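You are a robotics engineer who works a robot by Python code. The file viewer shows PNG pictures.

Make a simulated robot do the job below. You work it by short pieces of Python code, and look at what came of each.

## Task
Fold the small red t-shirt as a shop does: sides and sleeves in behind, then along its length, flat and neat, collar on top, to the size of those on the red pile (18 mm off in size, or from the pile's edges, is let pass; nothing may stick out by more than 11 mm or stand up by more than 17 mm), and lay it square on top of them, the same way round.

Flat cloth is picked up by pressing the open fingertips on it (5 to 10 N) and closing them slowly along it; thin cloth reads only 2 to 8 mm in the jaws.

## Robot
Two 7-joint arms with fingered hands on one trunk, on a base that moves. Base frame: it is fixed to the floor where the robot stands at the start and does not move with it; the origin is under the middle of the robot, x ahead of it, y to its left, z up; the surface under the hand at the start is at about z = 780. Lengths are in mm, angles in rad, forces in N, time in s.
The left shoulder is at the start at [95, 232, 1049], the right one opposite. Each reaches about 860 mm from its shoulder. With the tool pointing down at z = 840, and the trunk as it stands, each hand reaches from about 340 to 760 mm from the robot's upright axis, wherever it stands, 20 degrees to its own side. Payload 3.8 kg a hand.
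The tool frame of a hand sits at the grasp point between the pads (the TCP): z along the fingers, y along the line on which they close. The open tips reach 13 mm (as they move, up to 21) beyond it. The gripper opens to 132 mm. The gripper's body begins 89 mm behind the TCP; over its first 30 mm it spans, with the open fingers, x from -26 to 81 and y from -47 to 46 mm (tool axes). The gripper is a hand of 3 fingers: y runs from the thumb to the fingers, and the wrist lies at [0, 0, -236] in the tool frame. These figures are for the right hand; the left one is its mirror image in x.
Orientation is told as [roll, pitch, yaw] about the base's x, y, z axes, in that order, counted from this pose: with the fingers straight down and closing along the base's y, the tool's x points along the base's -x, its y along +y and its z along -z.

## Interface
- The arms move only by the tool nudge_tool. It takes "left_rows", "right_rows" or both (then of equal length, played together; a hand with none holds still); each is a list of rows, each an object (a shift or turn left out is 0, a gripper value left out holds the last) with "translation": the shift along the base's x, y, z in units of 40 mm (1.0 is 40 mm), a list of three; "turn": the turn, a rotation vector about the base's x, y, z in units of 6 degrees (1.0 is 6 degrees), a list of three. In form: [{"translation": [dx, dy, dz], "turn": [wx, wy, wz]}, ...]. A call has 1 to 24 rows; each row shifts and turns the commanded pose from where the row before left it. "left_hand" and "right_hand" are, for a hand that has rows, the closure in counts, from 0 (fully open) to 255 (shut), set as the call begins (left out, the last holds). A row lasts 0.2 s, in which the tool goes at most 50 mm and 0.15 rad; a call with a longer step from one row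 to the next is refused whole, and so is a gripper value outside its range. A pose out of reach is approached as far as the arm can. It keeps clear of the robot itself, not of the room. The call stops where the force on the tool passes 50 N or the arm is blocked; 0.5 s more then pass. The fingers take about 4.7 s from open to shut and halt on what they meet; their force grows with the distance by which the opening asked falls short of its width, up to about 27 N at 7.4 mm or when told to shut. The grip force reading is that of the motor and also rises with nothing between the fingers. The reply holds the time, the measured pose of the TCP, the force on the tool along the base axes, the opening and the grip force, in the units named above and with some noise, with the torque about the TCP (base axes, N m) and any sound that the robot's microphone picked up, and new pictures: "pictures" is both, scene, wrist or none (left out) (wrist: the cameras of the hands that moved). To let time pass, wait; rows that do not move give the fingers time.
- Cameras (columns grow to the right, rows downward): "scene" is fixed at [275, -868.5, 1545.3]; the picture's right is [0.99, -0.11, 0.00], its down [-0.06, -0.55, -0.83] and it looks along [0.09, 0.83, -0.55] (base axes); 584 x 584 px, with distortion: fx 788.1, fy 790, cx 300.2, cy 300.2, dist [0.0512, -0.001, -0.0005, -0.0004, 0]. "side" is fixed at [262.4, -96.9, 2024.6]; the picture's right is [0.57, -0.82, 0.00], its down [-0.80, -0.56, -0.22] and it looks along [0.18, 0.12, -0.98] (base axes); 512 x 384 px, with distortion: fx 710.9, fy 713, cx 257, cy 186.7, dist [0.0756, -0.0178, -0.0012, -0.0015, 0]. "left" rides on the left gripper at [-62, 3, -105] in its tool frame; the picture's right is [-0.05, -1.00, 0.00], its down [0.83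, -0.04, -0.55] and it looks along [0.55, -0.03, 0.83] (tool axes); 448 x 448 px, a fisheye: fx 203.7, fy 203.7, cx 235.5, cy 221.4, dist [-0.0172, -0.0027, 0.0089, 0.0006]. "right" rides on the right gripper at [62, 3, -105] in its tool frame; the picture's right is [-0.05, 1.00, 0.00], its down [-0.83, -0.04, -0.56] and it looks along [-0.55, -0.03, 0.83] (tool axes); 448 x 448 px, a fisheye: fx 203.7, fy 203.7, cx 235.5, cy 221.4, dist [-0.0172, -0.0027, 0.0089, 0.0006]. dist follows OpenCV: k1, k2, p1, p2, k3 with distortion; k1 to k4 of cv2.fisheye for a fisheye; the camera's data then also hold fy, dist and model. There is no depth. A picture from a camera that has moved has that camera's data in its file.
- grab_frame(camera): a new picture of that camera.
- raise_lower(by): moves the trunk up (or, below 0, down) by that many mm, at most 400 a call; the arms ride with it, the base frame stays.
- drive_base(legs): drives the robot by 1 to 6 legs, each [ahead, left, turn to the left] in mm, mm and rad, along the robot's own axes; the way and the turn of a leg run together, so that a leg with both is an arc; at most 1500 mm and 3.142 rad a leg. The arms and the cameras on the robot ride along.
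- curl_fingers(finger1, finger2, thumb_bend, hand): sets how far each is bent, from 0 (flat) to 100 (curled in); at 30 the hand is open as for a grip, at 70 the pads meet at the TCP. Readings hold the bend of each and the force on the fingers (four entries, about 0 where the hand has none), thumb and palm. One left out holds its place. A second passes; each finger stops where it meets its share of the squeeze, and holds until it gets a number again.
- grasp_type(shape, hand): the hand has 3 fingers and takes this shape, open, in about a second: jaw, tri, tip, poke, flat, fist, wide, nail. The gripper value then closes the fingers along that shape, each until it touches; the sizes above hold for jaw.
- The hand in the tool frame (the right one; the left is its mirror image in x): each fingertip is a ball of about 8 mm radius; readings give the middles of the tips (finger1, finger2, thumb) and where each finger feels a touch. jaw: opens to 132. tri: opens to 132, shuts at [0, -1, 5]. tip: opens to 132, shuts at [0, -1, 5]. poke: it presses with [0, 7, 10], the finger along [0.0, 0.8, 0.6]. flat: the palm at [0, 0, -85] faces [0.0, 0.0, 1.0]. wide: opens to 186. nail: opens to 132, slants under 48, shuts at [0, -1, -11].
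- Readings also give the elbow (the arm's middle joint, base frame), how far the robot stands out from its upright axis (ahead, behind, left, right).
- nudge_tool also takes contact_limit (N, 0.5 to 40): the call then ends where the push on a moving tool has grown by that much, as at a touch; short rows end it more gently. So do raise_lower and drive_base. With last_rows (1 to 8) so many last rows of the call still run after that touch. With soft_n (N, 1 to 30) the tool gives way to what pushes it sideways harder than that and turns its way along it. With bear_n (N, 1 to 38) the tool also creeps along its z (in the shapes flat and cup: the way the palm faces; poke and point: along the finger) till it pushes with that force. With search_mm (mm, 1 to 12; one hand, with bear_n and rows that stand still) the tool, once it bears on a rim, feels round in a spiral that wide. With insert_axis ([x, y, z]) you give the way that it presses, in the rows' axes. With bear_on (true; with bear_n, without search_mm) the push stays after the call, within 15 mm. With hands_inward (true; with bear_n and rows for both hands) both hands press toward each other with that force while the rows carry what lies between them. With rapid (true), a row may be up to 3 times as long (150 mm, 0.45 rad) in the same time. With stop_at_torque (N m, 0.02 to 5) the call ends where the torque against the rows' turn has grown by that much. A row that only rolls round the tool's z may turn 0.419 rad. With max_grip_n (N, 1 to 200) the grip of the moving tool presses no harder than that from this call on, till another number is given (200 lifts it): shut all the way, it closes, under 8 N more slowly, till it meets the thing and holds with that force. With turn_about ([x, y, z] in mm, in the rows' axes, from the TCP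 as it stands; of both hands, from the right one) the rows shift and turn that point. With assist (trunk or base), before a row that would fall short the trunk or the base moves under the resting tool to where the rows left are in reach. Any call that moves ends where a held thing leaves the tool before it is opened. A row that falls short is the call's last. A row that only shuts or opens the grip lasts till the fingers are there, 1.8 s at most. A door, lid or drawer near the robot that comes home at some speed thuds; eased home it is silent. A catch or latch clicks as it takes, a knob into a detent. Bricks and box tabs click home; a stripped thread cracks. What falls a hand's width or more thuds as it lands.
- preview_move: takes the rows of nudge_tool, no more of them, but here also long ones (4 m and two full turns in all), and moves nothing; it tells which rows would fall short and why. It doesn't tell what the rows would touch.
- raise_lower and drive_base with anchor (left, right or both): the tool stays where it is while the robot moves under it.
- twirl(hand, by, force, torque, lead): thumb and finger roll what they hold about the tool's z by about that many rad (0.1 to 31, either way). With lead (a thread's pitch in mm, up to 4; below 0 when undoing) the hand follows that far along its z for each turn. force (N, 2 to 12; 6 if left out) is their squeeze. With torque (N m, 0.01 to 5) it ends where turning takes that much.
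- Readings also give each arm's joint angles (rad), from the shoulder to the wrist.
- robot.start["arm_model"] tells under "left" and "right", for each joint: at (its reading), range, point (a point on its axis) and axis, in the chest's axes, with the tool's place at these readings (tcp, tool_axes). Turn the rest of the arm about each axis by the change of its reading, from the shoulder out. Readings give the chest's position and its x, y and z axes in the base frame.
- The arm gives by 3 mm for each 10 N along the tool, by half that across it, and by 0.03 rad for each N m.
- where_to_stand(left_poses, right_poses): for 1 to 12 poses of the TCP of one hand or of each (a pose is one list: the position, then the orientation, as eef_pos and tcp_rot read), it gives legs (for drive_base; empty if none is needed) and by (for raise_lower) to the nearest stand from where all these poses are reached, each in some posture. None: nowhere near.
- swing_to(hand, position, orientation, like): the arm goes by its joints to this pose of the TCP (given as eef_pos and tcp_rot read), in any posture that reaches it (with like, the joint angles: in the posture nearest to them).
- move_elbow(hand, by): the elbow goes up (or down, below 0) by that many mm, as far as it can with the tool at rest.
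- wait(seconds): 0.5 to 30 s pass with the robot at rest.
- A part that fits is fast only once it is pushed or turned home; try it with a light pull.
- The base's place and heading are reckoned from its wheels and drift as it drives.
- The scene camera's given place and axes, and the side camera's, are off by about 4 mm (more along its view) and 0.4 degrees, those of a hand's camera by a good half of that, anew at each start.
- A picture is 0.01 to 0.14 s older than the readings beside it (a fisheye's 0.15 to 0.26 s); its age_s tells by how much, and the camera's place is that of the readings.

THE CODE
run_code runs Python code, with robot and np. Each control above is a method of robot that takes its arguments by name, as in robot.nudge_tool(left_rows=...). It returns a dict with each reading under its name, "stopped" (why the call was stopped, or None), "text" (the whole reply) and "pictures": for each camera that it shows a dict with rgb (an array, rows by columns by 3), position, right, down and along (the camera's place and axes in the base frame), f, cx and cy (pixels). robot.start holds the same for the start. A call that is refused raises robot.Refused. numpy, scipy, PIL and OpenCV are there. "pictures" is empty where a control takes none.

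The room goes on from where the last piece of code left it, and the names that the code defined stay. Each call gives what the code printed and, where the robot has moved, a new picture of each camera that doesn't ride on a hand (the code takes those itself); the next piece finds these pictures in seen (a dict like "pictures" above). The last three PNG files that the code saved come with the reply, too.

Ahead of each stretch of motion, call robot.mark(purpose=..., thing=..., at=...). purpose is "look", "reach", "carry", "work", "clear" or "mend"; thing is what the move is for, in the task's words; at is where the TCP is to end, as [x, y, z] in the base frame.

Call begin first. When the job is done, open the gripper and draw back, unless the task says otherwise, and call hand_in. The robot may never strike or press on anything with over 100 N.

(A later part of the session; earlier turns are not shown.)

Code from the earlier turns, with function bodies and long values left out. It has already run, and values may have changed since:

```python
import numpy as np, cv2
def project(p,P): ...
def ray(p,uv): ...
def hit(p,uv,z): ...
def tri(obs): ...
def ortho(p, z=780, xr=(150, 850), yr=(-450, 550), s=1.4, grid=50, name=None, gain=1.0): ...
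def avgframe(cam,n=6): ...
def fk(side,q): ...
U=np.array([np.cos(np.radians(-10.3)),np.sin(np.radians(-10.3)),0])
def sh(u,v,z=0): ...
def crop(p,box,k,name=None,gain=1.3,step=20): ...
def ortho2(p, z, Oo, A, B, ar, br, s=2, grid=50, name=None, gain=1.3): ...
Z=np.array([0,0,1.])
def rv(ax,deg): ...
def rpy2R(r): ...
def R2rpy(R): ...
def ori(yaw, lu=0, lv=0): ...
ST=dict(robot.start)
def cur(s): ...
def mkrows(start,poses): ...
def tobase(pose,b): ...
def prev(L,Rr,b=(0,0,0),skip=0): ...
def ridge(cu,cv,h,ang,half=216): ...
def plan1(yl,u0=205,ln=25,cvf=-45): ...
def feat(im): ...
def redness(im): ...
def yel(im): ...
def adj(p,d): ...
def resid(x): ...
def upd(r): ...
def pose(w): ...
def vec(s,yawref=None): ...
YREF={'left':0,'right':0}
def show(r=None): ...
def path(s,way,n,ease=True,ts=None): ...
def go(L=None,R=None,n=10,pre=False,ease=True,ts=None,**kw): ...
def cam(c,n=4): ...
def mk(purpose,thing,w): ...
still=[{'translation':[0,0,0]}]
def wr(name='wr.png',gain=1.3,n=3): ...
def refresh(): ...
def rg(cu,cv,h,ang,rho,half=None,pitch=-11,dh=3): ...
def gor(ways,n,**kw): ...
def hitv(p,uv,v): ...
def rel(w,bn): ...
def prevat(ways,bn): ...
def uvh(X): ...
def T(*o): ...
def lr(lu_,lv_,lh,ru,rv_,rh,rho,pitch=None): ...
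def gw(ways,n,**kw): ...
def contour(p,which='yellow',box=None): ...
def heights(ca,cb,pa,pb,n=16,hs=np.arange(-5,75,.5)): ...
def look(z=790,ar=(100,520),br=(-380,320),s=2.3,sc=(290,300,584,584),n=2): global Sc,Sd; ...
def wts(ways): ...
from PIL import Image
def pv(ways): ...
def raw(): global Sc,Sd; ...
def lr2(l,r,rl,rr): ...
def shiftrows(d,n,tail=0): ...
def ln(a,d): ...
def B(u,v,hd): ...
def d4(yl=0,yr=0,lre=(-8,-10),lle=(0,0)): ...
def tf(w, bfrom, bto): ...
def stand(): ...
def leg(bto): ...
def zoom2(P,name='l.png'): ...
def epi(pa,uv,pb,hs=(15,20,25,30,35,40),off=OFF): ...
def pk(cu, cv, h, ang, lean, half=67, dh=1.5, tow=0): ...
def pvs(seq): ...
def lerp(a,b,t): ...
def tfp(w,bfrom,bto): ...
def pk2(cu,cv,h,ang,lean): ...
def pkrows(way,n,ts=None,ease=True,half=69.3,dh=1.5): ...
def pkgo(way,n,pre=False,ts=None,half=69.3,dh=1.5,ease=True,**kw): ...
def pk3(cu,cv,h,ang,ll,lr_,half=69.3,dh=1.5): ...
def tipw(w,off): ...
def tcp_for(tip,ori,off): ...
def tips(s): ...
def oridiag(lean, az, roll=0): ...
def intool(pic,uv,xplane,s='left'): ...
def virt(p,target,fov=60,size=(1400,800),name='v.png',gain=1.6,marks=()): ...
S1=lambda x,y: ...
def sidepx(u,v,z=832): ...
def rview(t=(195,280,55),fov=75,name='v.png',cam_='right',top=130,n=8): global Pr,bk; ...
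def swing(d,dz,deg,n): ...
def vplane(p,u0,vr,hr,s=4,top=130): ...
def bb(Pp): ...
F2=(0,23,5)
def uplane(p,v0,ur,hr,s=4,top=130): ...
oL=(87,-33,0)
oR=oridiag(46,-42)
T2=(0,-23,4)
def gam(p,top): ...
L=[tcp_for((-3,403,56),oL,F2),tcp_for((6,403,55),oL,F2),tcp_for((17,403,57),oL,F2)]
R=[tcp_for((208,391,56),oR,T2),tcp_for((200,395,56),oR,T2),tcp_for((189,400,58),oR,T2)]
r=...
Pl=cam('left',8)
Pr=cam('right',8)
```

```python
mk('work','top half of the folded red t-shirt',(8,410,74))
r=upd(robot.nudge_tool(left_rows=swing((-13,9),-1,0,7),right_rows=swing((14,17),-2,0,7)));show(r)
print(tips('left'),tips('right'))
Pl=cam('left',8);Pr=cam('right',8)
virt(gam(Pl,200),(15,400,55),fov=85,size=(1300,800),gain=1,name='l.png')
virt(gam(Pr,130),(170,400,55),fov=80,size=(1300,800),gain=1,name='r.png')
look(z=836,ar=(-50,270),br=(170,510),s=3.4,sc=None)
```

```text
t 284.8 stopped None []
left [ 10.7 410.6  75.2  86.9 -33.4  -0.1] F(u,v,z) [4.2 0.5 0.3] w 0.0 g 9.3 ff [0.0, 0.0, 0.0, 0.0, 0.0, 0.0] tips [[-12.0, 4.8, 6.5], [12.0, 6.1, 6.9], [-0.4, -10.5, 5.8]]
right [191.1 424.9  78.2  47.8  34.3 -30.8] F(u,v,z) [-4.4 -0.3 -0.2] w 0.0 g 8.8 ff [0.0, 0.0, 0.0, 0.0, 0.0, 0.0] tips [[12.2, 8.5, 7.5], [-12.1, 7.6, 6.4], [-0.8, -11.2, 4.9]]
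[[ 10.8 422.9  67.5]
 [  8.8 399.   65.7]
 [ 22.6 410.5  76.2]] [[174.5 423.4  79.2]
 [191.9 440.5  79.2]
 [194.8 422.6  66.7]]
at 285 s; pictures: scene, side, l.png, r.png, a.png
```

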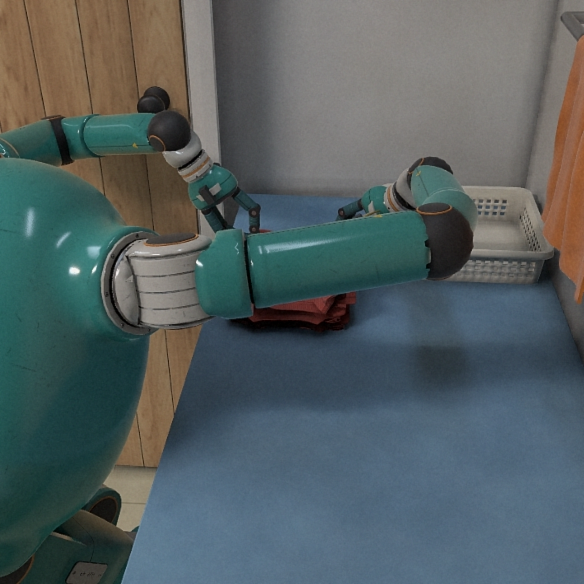

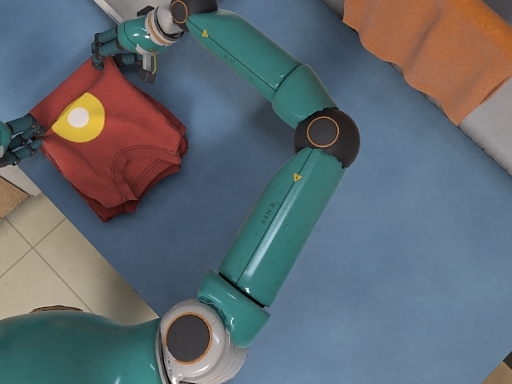

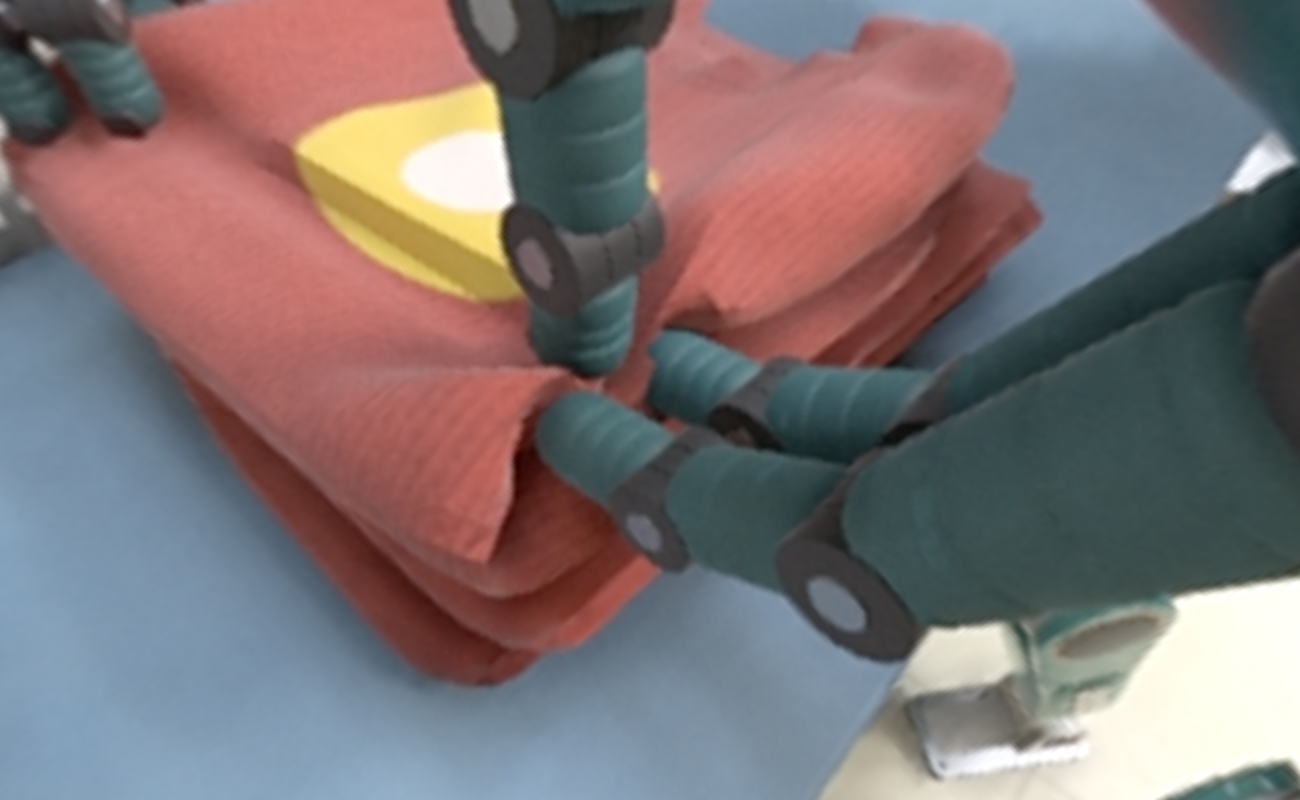

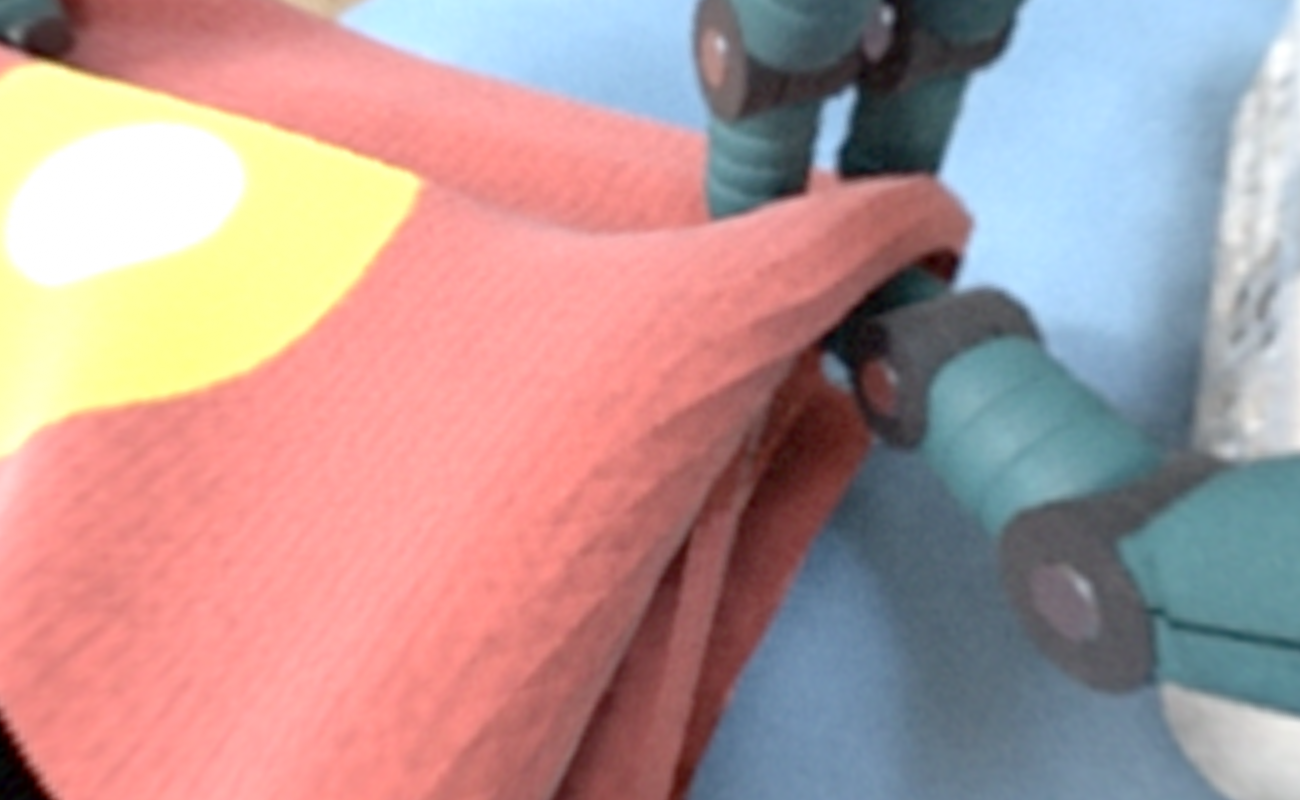

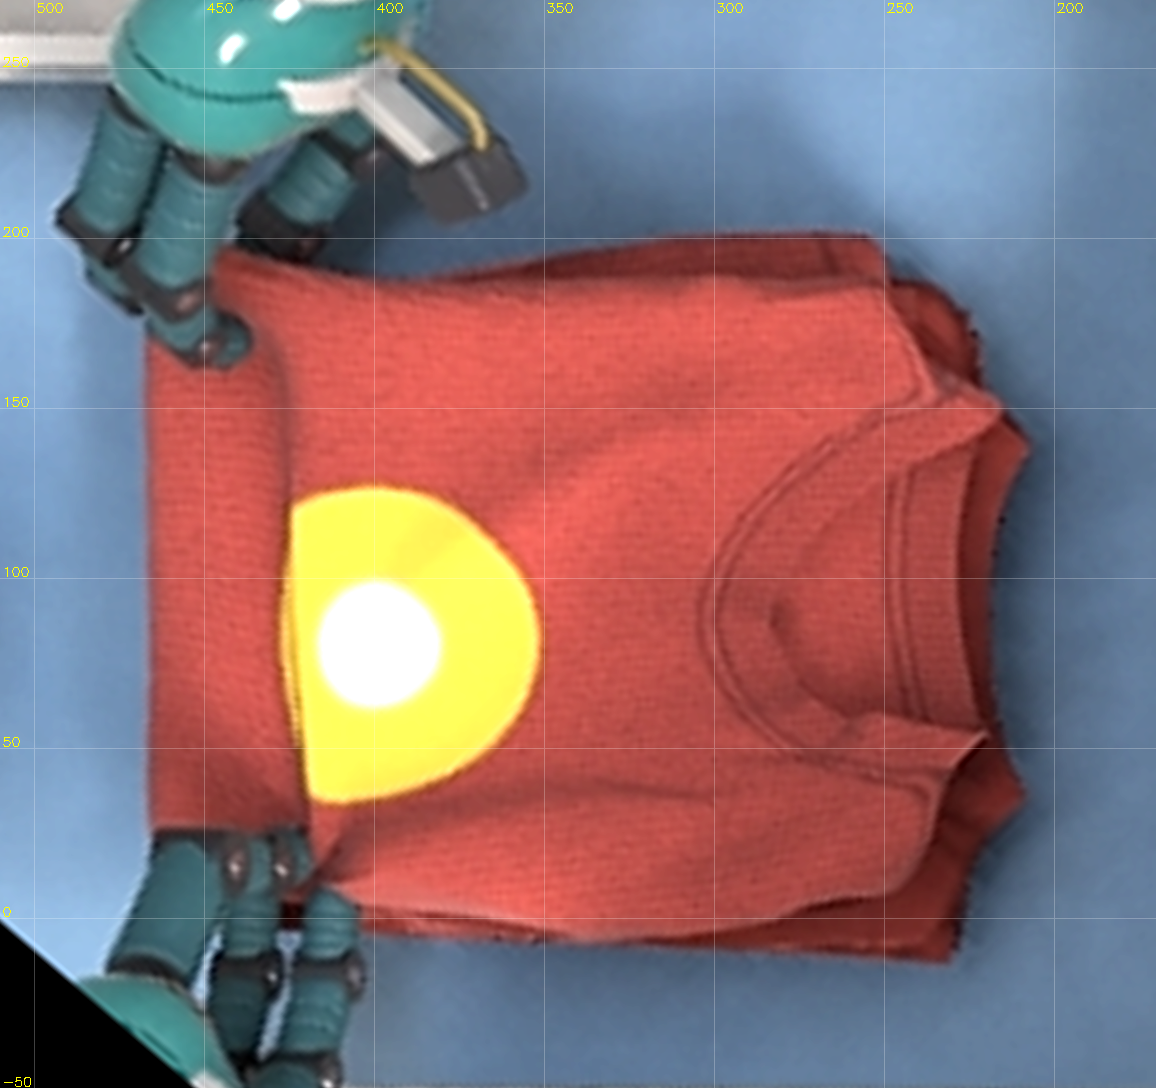

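```python
a=vec('left');b=vec('right')
r=upd(robot.nudge_tool(left_rows=swing((4,1),-4,0,3),right_rows=swing((-3,0),-4,0,3)));show(r)
a=vec('left');b=vec('right')
L=[tuple(a+np.array([-2,0,2,0,0,0])),tuple(a+np.array([-20,0,4,0,0,0])),tuple(a+np.array([-40,-30,26,0,2,0]))]
R=[tuple(b+np.array([0,-1,2,0,0,0])),tuple(b+np.array([16,-15,5,0,0,0])),tuple(b+np.array([30,-70,28,4,2,2]))]
mk('clear','top half of the folded red t-shirt',L[-1])
go(L,R,12,ts=[0.3,0.6,1],left_hand=190,right_hand=190)
print(tips('left'),tips('right'))
Pl=cam('left',8);Pr=cam('right',8)
virt(gam(Pl,200),(40,350,55),fov=100,size=(1400,850),gain=1,name='l.png')
virt(gam(Pr,130),(130,340,55),fov=105,size=(1400,850),gain=1,name='r.png')
look(z=836,ar=(-50,270),br=(170,510),s=3.4,sc=None)
```

```text
t 286.4 stopped None []
left [ 13.6 412.   71.4  86.9 -33.3  -0.1] F(u,v,z) [2.3 0.1 0.6] w 0.0 g 9.3 ff [0.1, 0.0, 0.1, 0.0, 0.0, 0.0] tips [[-12.0, 4.8, 6.5], [12.0, 6.1, 6.9], [-0.4, -10.5, 5.8]]
right [189.  425.5  74.9  47.7  34.2 -30.9] F(u,v,z) [-2.4  0.1  0.2] w 0.0 g 8.9 ff [0.0, 0.0, 0.0, 0.0, 0.0, 0.1] tips [[12.2, 8.5, 7.5], [-12.1, 7.6, 6.4], [-0.8, -11.2, 4.9]]
t 289.9 stopped None []
left [-25.9 381.4  97.2  87.  -31.3  -0.2] F(u,v,z) [-0.3  0.   0.3] w 33.2 g 0.2 ff [0.1, 0.1, 0.0, 0.0, 0.1, 0.1] tips [[-12.6, 24.8, 5.1], [12.1, 24.7, 5.3], [0.4, -25.4, 4.4]]
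right [219.9 355.3 102.6  51.6  35.9 -29.1] F(u,v,z) [ 0.4  0.6 -0.2] w 33.6 g 0.1 ff [0.1, 0.0, 0.0, 0.0, 0.0, 0.0] tips [[12.1, 24.6, 4.7], [-12.3, 24.9, 4.7], [0.0, -27.0, 3.7]]
[[-43.9 395.3  80.3]
 [-44.8 370.7  79.5]
 [ -2.  379.7 106.6]] [[196.3 358.5 117. ]
 [211.4 377.7 117.4]
 [232.5 345.5  80.5]]
at 290 s; pictures: scene, side, l.png, r.png, a.png
```

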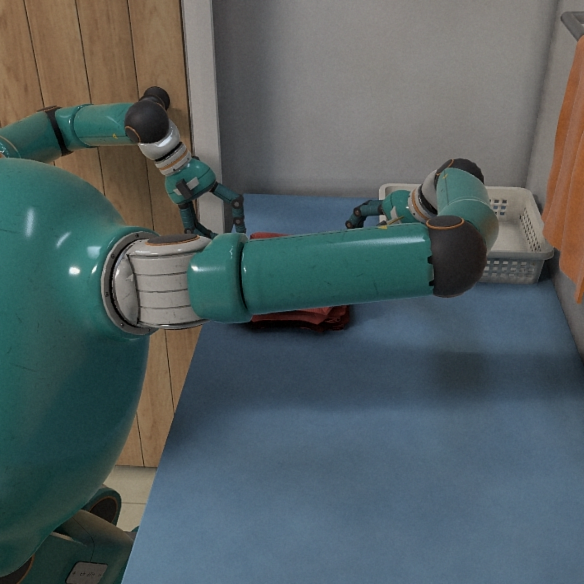

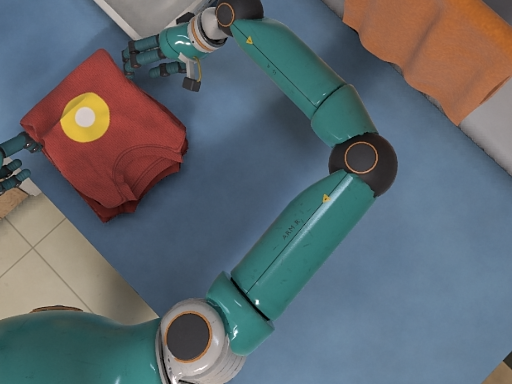

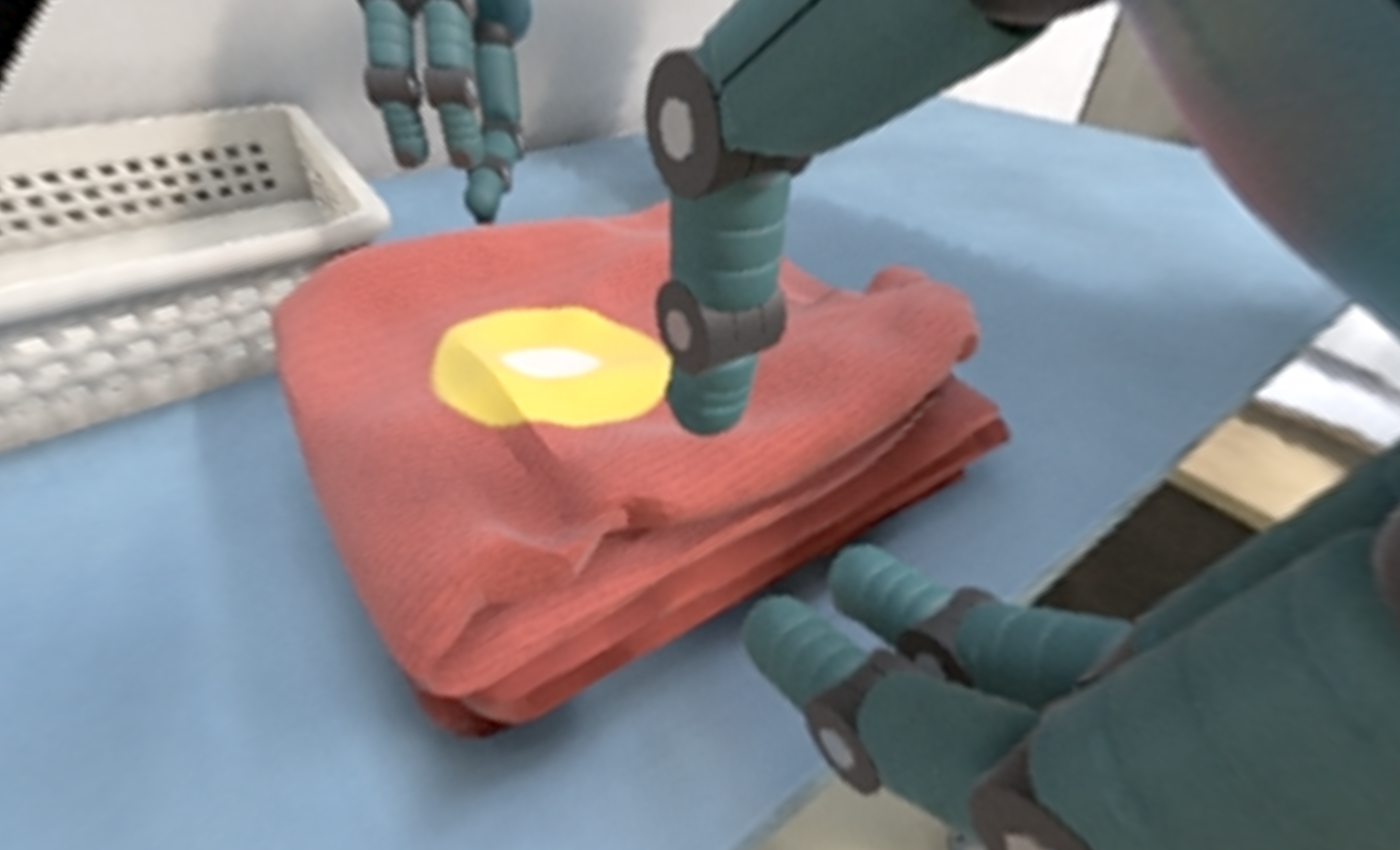

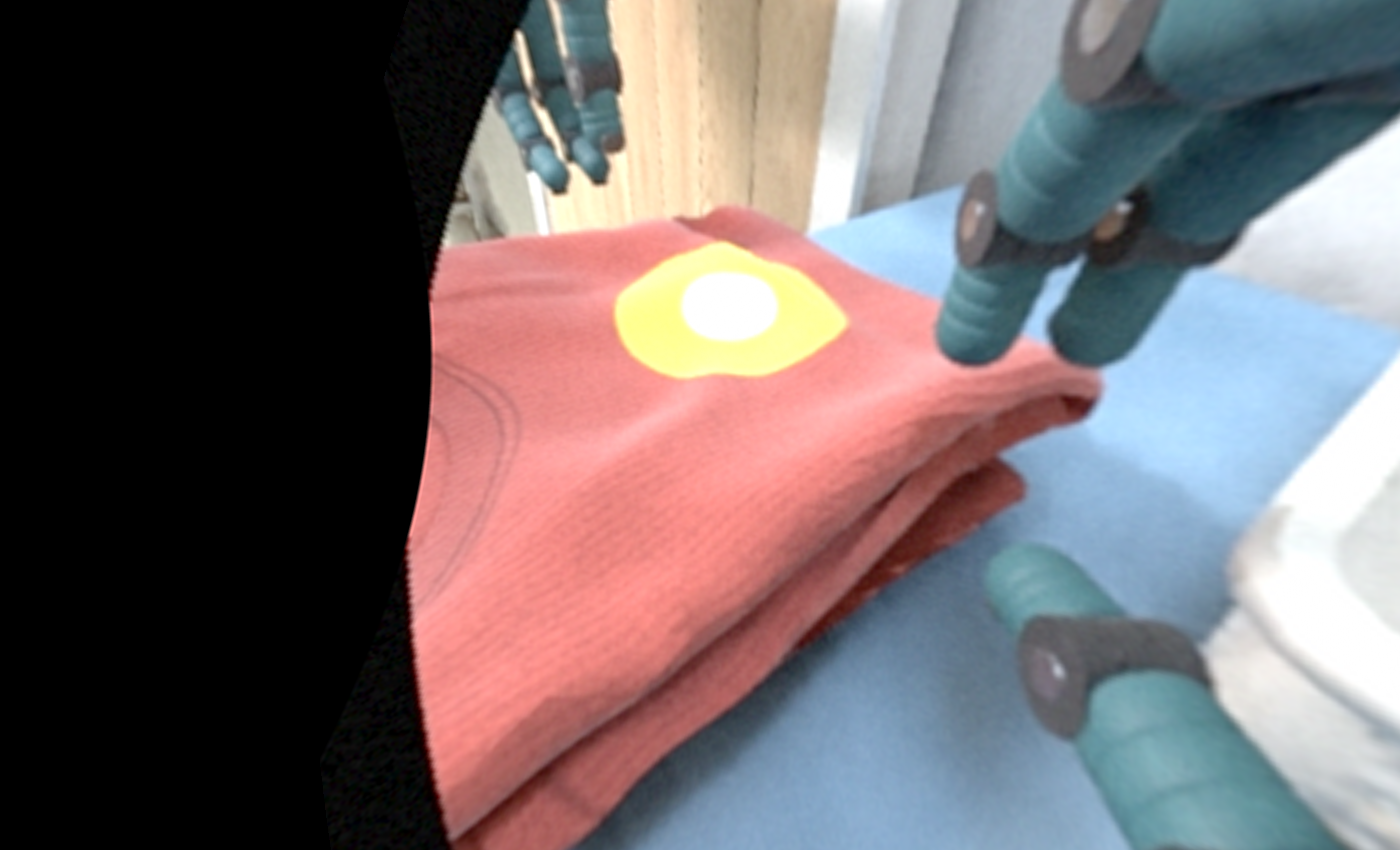

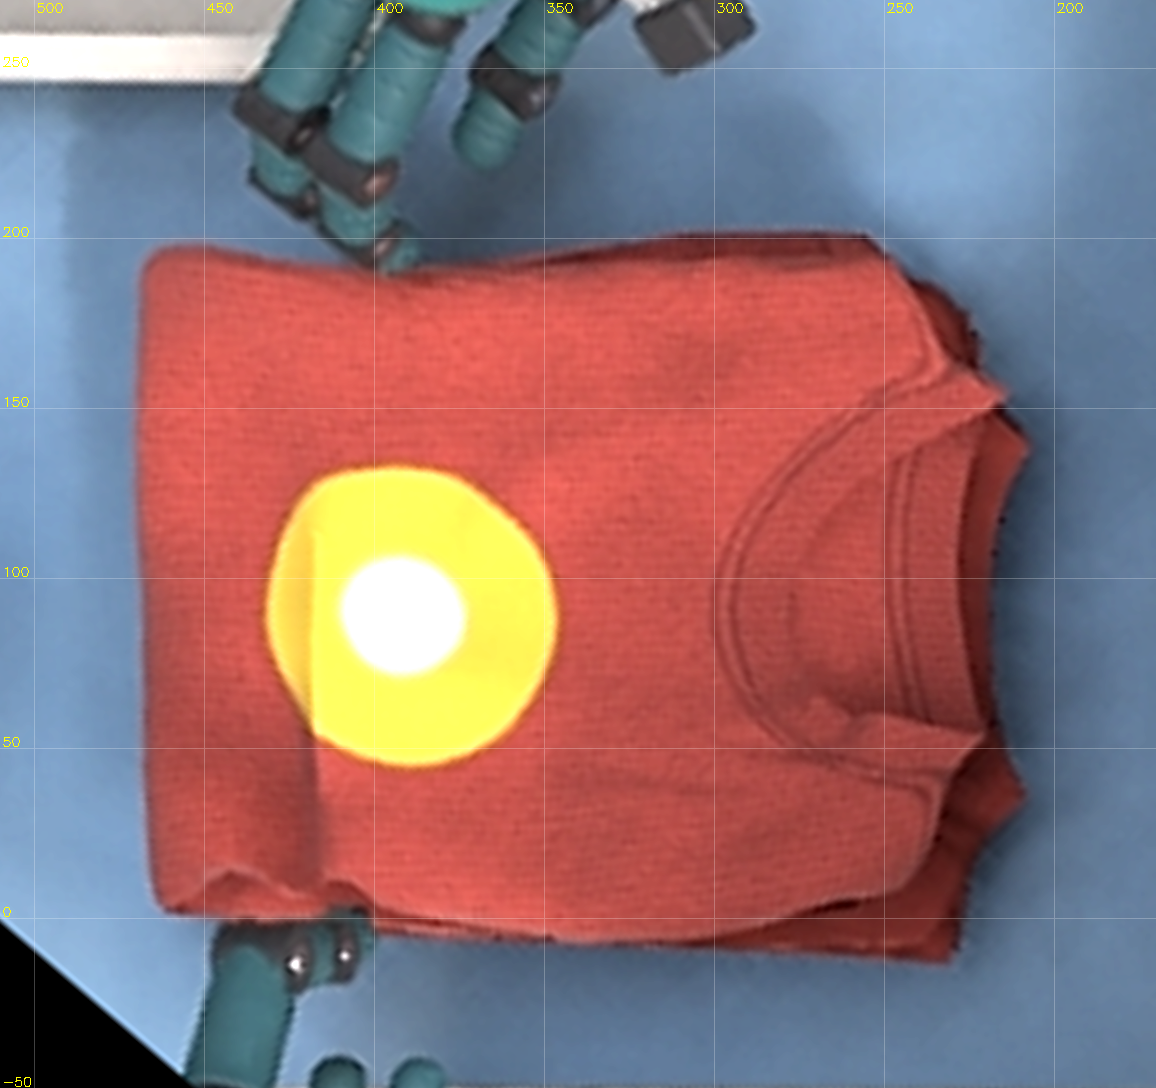

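```python
refresh()
L=[(15,425,122,87,-18,0),(80,480,106,87,-4,0),(97,494,80,86,0,0),(97,488,56,86,0,0)]
oR=oridiag(55,-10);T3=(0,-26,4)
R=[tcp_for((246,310,78),oridiag(50,-22),T3),tcp_for((240,275,56),oR,T3)]
n=15
WL=path('left',L,n,True,[0.28,0.6,0.8,1]);WR=path('right',R,n)
rl=mkrows(cur('left'),[pose(x) for x in WL]);rr=mkrows(cur('right'),[pose(x) for x in WR])
tx=robot.preview_move(left_rows=rl,right_rows=rr)['text'];print(tx[:100])
assert tx.startswith('every')
mk('reach','fold of the red t-shirt',L[-1])
r=upd(robot.nudge_tool(left_rows=rl,right_rows=rr,left_hand=0));YREF['left']=86;YREF['right']=oR[0];show(r)
mk('work','folded red t-shirt, slid square on the pile',(97,458,56))
r=upd(robot.nudge_tool(left_rows=swing((0,-13),0,0,2)+swing((-1,-17),0,-3.2,6)+swing((0,14),0,1,3)));show(r)
print(tips('left'),tips('right'),uvh(np.array(ST['left_elbow'])).round())
Pl=cam('left',8);Pr=cam('right',8)
virt(gam(Pl,200),(95,420,55),fov=110,size=(1400,850),gain=1,name='l.png')
virt(gam(Pr,130),(130,310,55),fov=85,size=(1500,850),gain=1,name='r.png')
look(z=832,ar=(-50,270),br=(170,510),s=3.4,sc=None)
```

```text
every row is in reach
left fingertips at the last pose, as now bent (base frame): [[409.0, 482.0, 83
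t 293.2 stopped None []
left [ 97.8 488.3  56.3  85.9  -0.2   0. ] F(u,v,z) [0.2 0.2 0.1] w 131.6 g 0.0 ff [0.0, 0.0, 0.0, 0.1, 0.0, 0.0] tips [[-12.5, 74.0, 5.7], [11.6, 73.7, 5.0], [-0.6, -75.3, 3.7]]
right [227.5 277.9  79.6  80.1  54.2  -9.7] F(u,v,z) [ 0.1  0.3 -0.2] w 33.6 g 0.1 ff [0.0, 0.1, 0.0, 0.0, 0.0, 0.0] tips [[12.1, 24.6, 4.7], [-12.3, 24.9, 4.7], [0.0, -27.0, 3.7]]
t 295.7 stopped None []
left [ 95.7 472.3  56.8  83.8  -0.2  -0.1] F(u,v,z) [0.1 0.  0.4] w 131.6 g 0.1 ff [0.0, 0.0, 0.0, 0.0, 0.0, 0.1] tips [[-12.5, 74.0, 5.7], [11.6, 73.7, 5.0], [-0.6, -75.3, 3.7]]
right [227.3 277.6  79.7  80.1  54.1  -9.7] F(u,v,z) [ 0.3  0.3 -0.4] w 33.6 g 0.1 ff [0.0, 0.1, 0.0, 0.1, 0.0, 0.0] tips [[12.1, 24.6, 4.7], [-12.3, 24.9, 4.7], [0.0, -27.0, 3.7]]
[[ 23.5 492.7  50.9]
 [ 21.2 468.7  51.6]
 [170.6 464.8  53.3]] [[207.5 268.7  97.1]
 [211.6 292.8  97.5]
 [239.6 275.6  55.5]] [-199.  499.  247.]
at 296 s; pictures: scene, side, l.png, r.png, a.png
```

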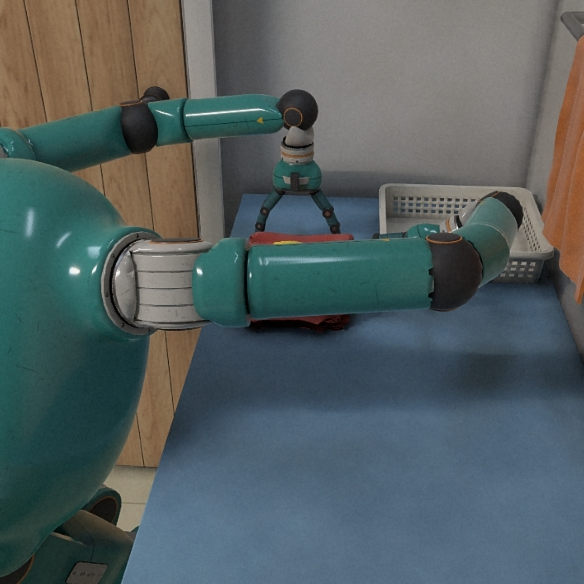

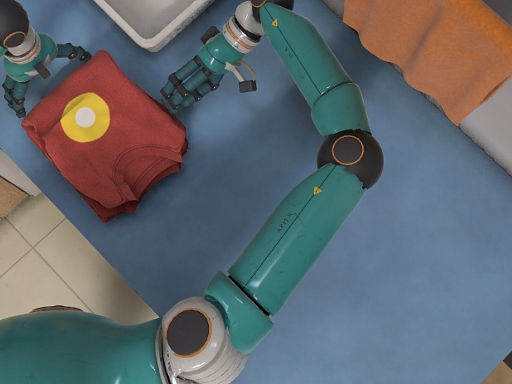

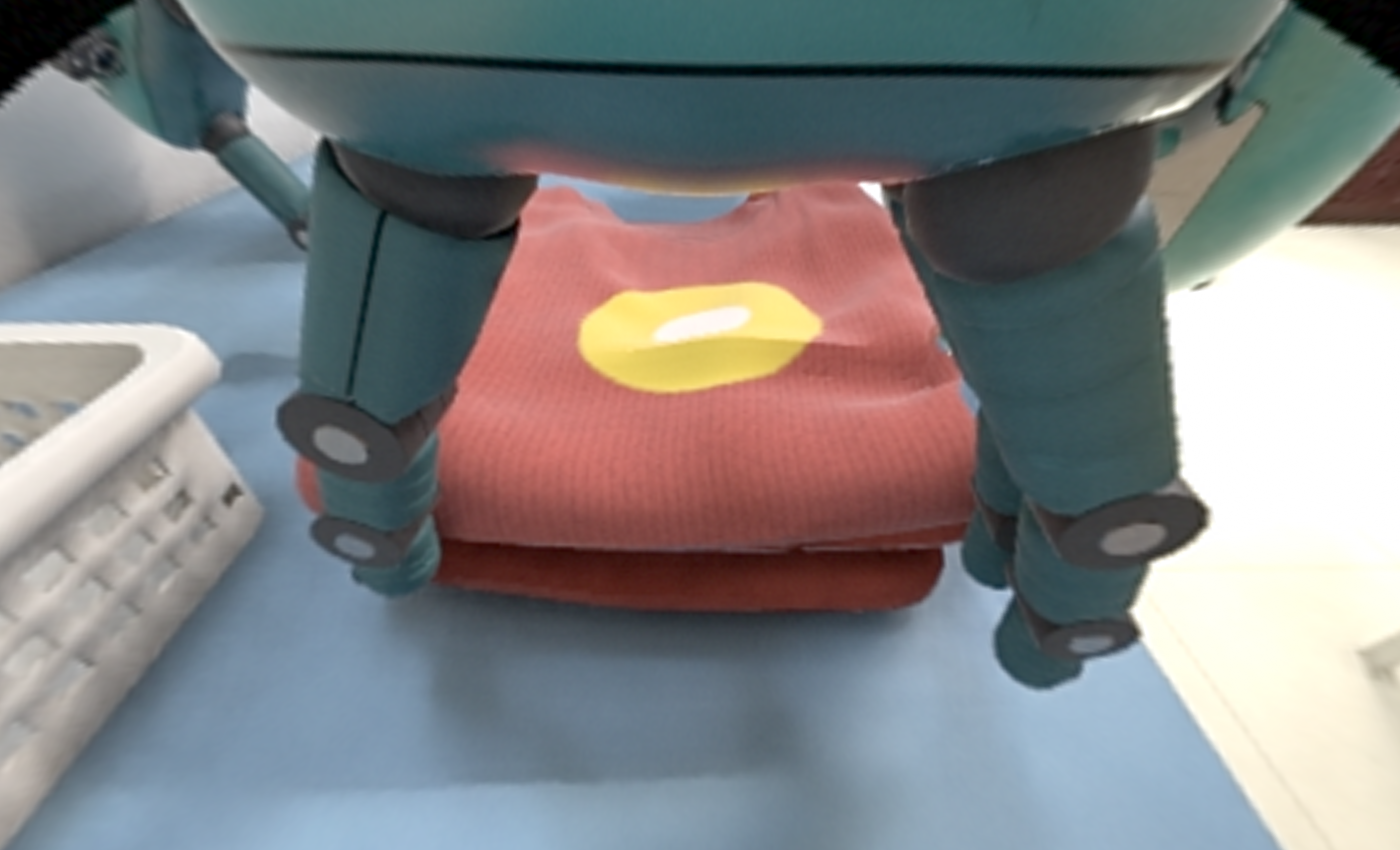

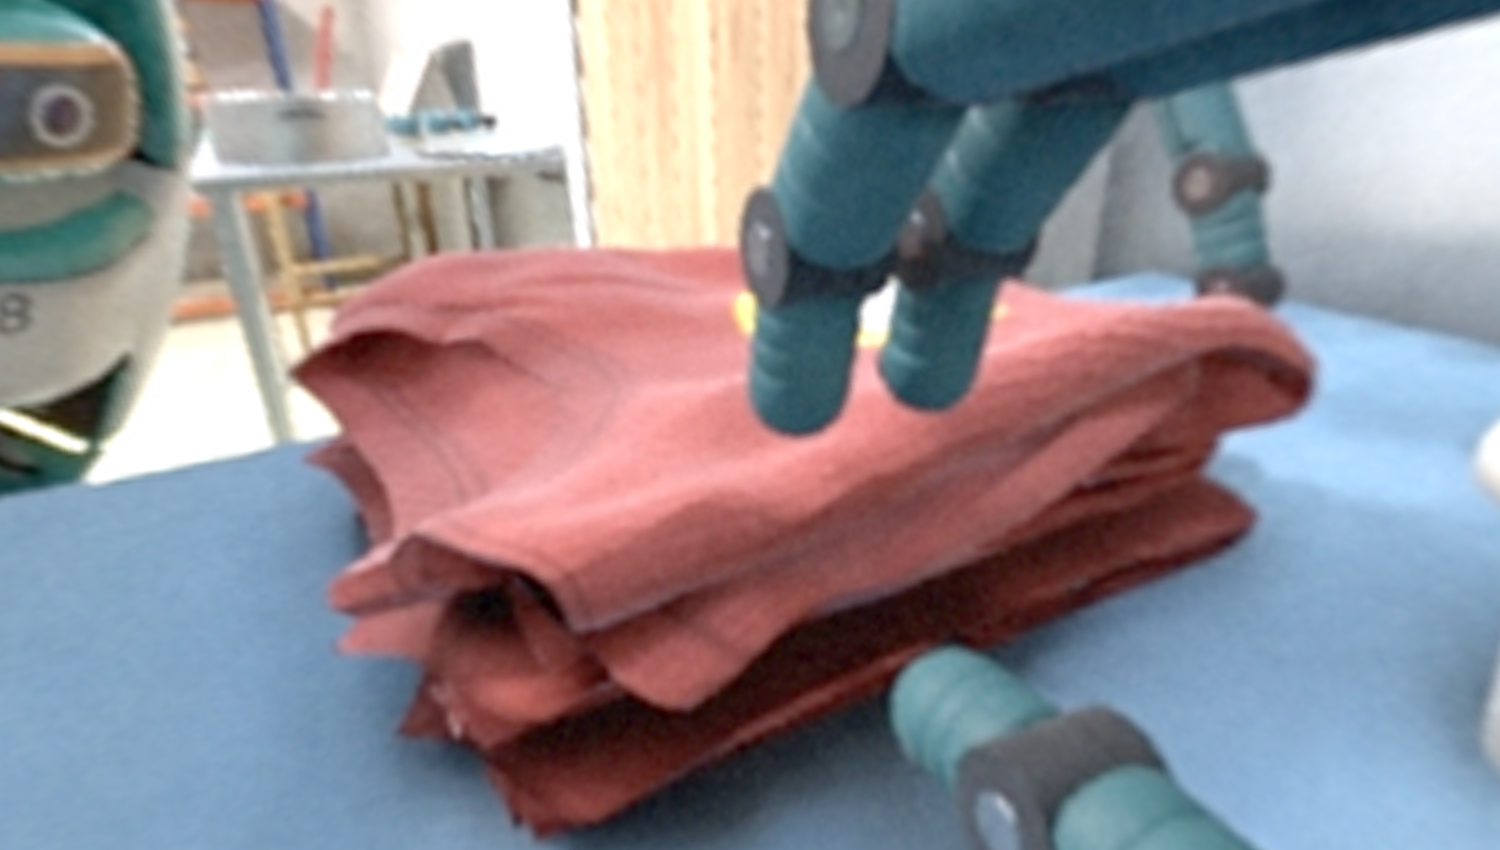

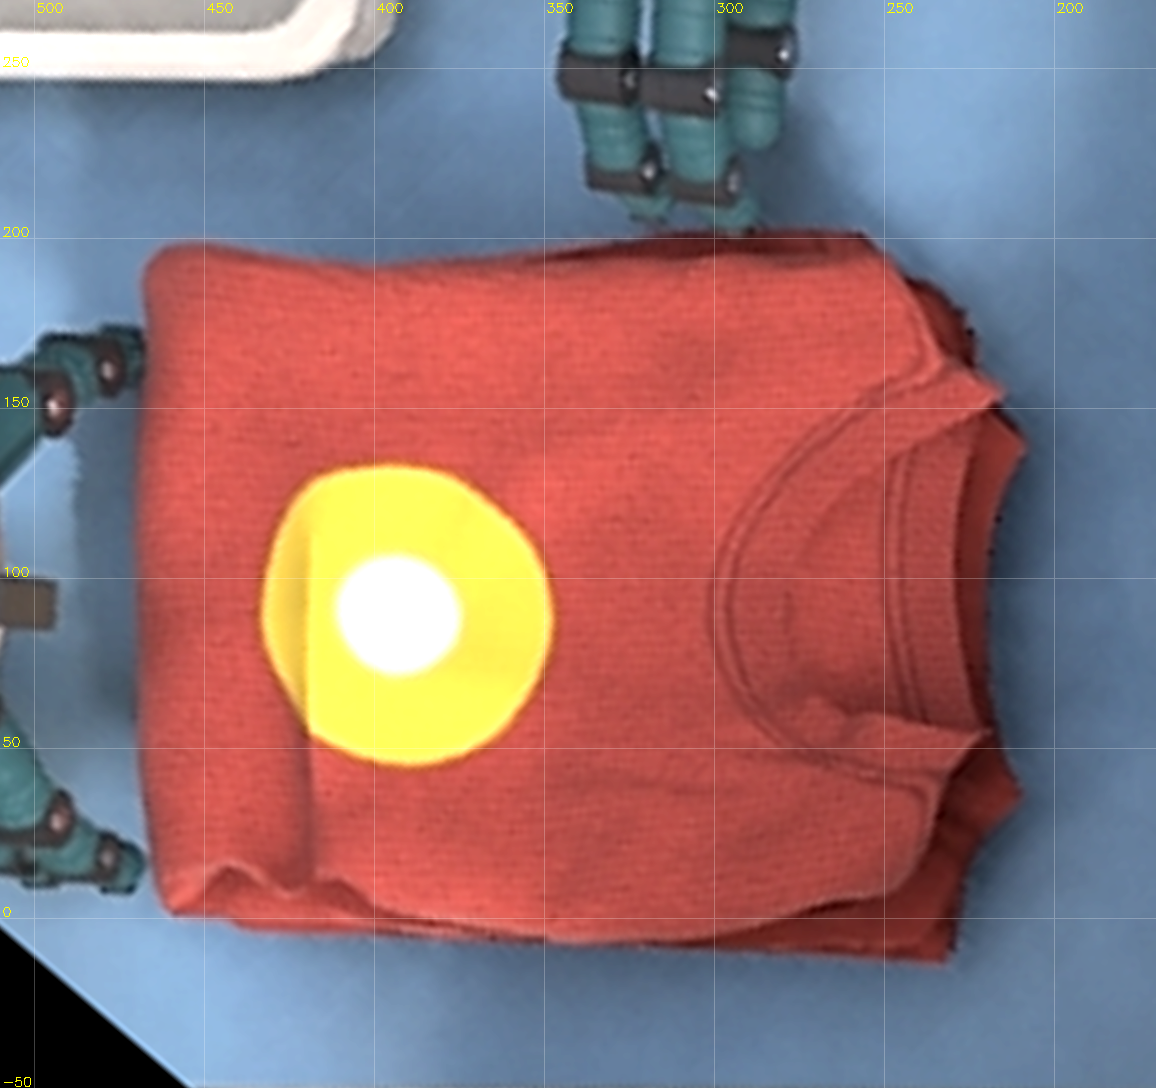

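```python
R=[tcp_for(t,oR,T3) for t in((222,268,37),(208,268,36),(205,268,51),(198,268,55))]
mk('reach','far corner of the folded red t-shirt',R[-1])
go(None,R,10,ts=[0.3,0.55,0.8,1]);print(tips('right'))
rview(t=(180,280,55),fov=70,name='v.png')
r=upd(robot.nudge_tool(right_rows=still*2+shiftrows(U*4-Z*5,4,4),right_hand=255,max_grip_n=9));show(r);print(tips('right'))
rview(t=(180,280,55),fov=70,name='r.png')
look(z=832,ar=(-50,270),br=(170,510),s=3.4,sc=None)
```

```text
t 298.4 stopped None []
left [ 95.7 472.2  56.6  83.8  -0.2  -0.1] F(u,v,z) [0.1 0.  0.5] w 131.6 g 0.1 ff [0.0, 0.2, 0.0, 0.1, 0.0, 0.1] tips [[-12.5, 74.0, 5.7], [11.6, 73.7, 5.0], [-0.6, -75.3, 3.7]]
right [186.3 270.2  79.1  80.3  54.2  -8.9] F(u,v,z) [ 0.3  0.4 -0.5] w 33.6 g 0.0 ff [0.0, 0.1, 0.0, 0.0, 0.0, 0.0] tips [[12.1, 24.6, 4.7], [-12.3, 24.9, 4.7], [0.0, -27.0, 3.7]]
[[166.6 261.3  96.6]
 [170.4 285.4  96.7]
 [198.6 268.   54.9]]
t 307.1 stopped None []
left [ 95.7 472.2  56.6  83.8  -0.2  -0.1] F(u,v,z) [0.1 0.  0.4] w 131.6 g 0.2 ff [0.0, 0.0, 0.0, 0.1, 0.1, 0.1] tips [[-12.5, 74.0, 5.7], [11.6, 73.7, 5.0], [-0.6, -75.3, 3.7]]
right [189.8 269.4  73.9  80.3  54.2  -8.8] F(u,v,z) [ 0.3  0.3 -0.1] w 0.0 g 9.5 ff [0.0, 0.0, 0.1, 0.1, 0.1, 0.0] tips [[12.1, 7.8, 7.2], [-11.6, 6.5, 6.3], [-0.1, -12.1, 5.2]]
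[[177.6 259.2  76.2]
 [182.9 282.3  75.5]
 [192.5 268.9  61. ]]
at 307 s; pictures: scene, side, v.png, r.png, a.png
```

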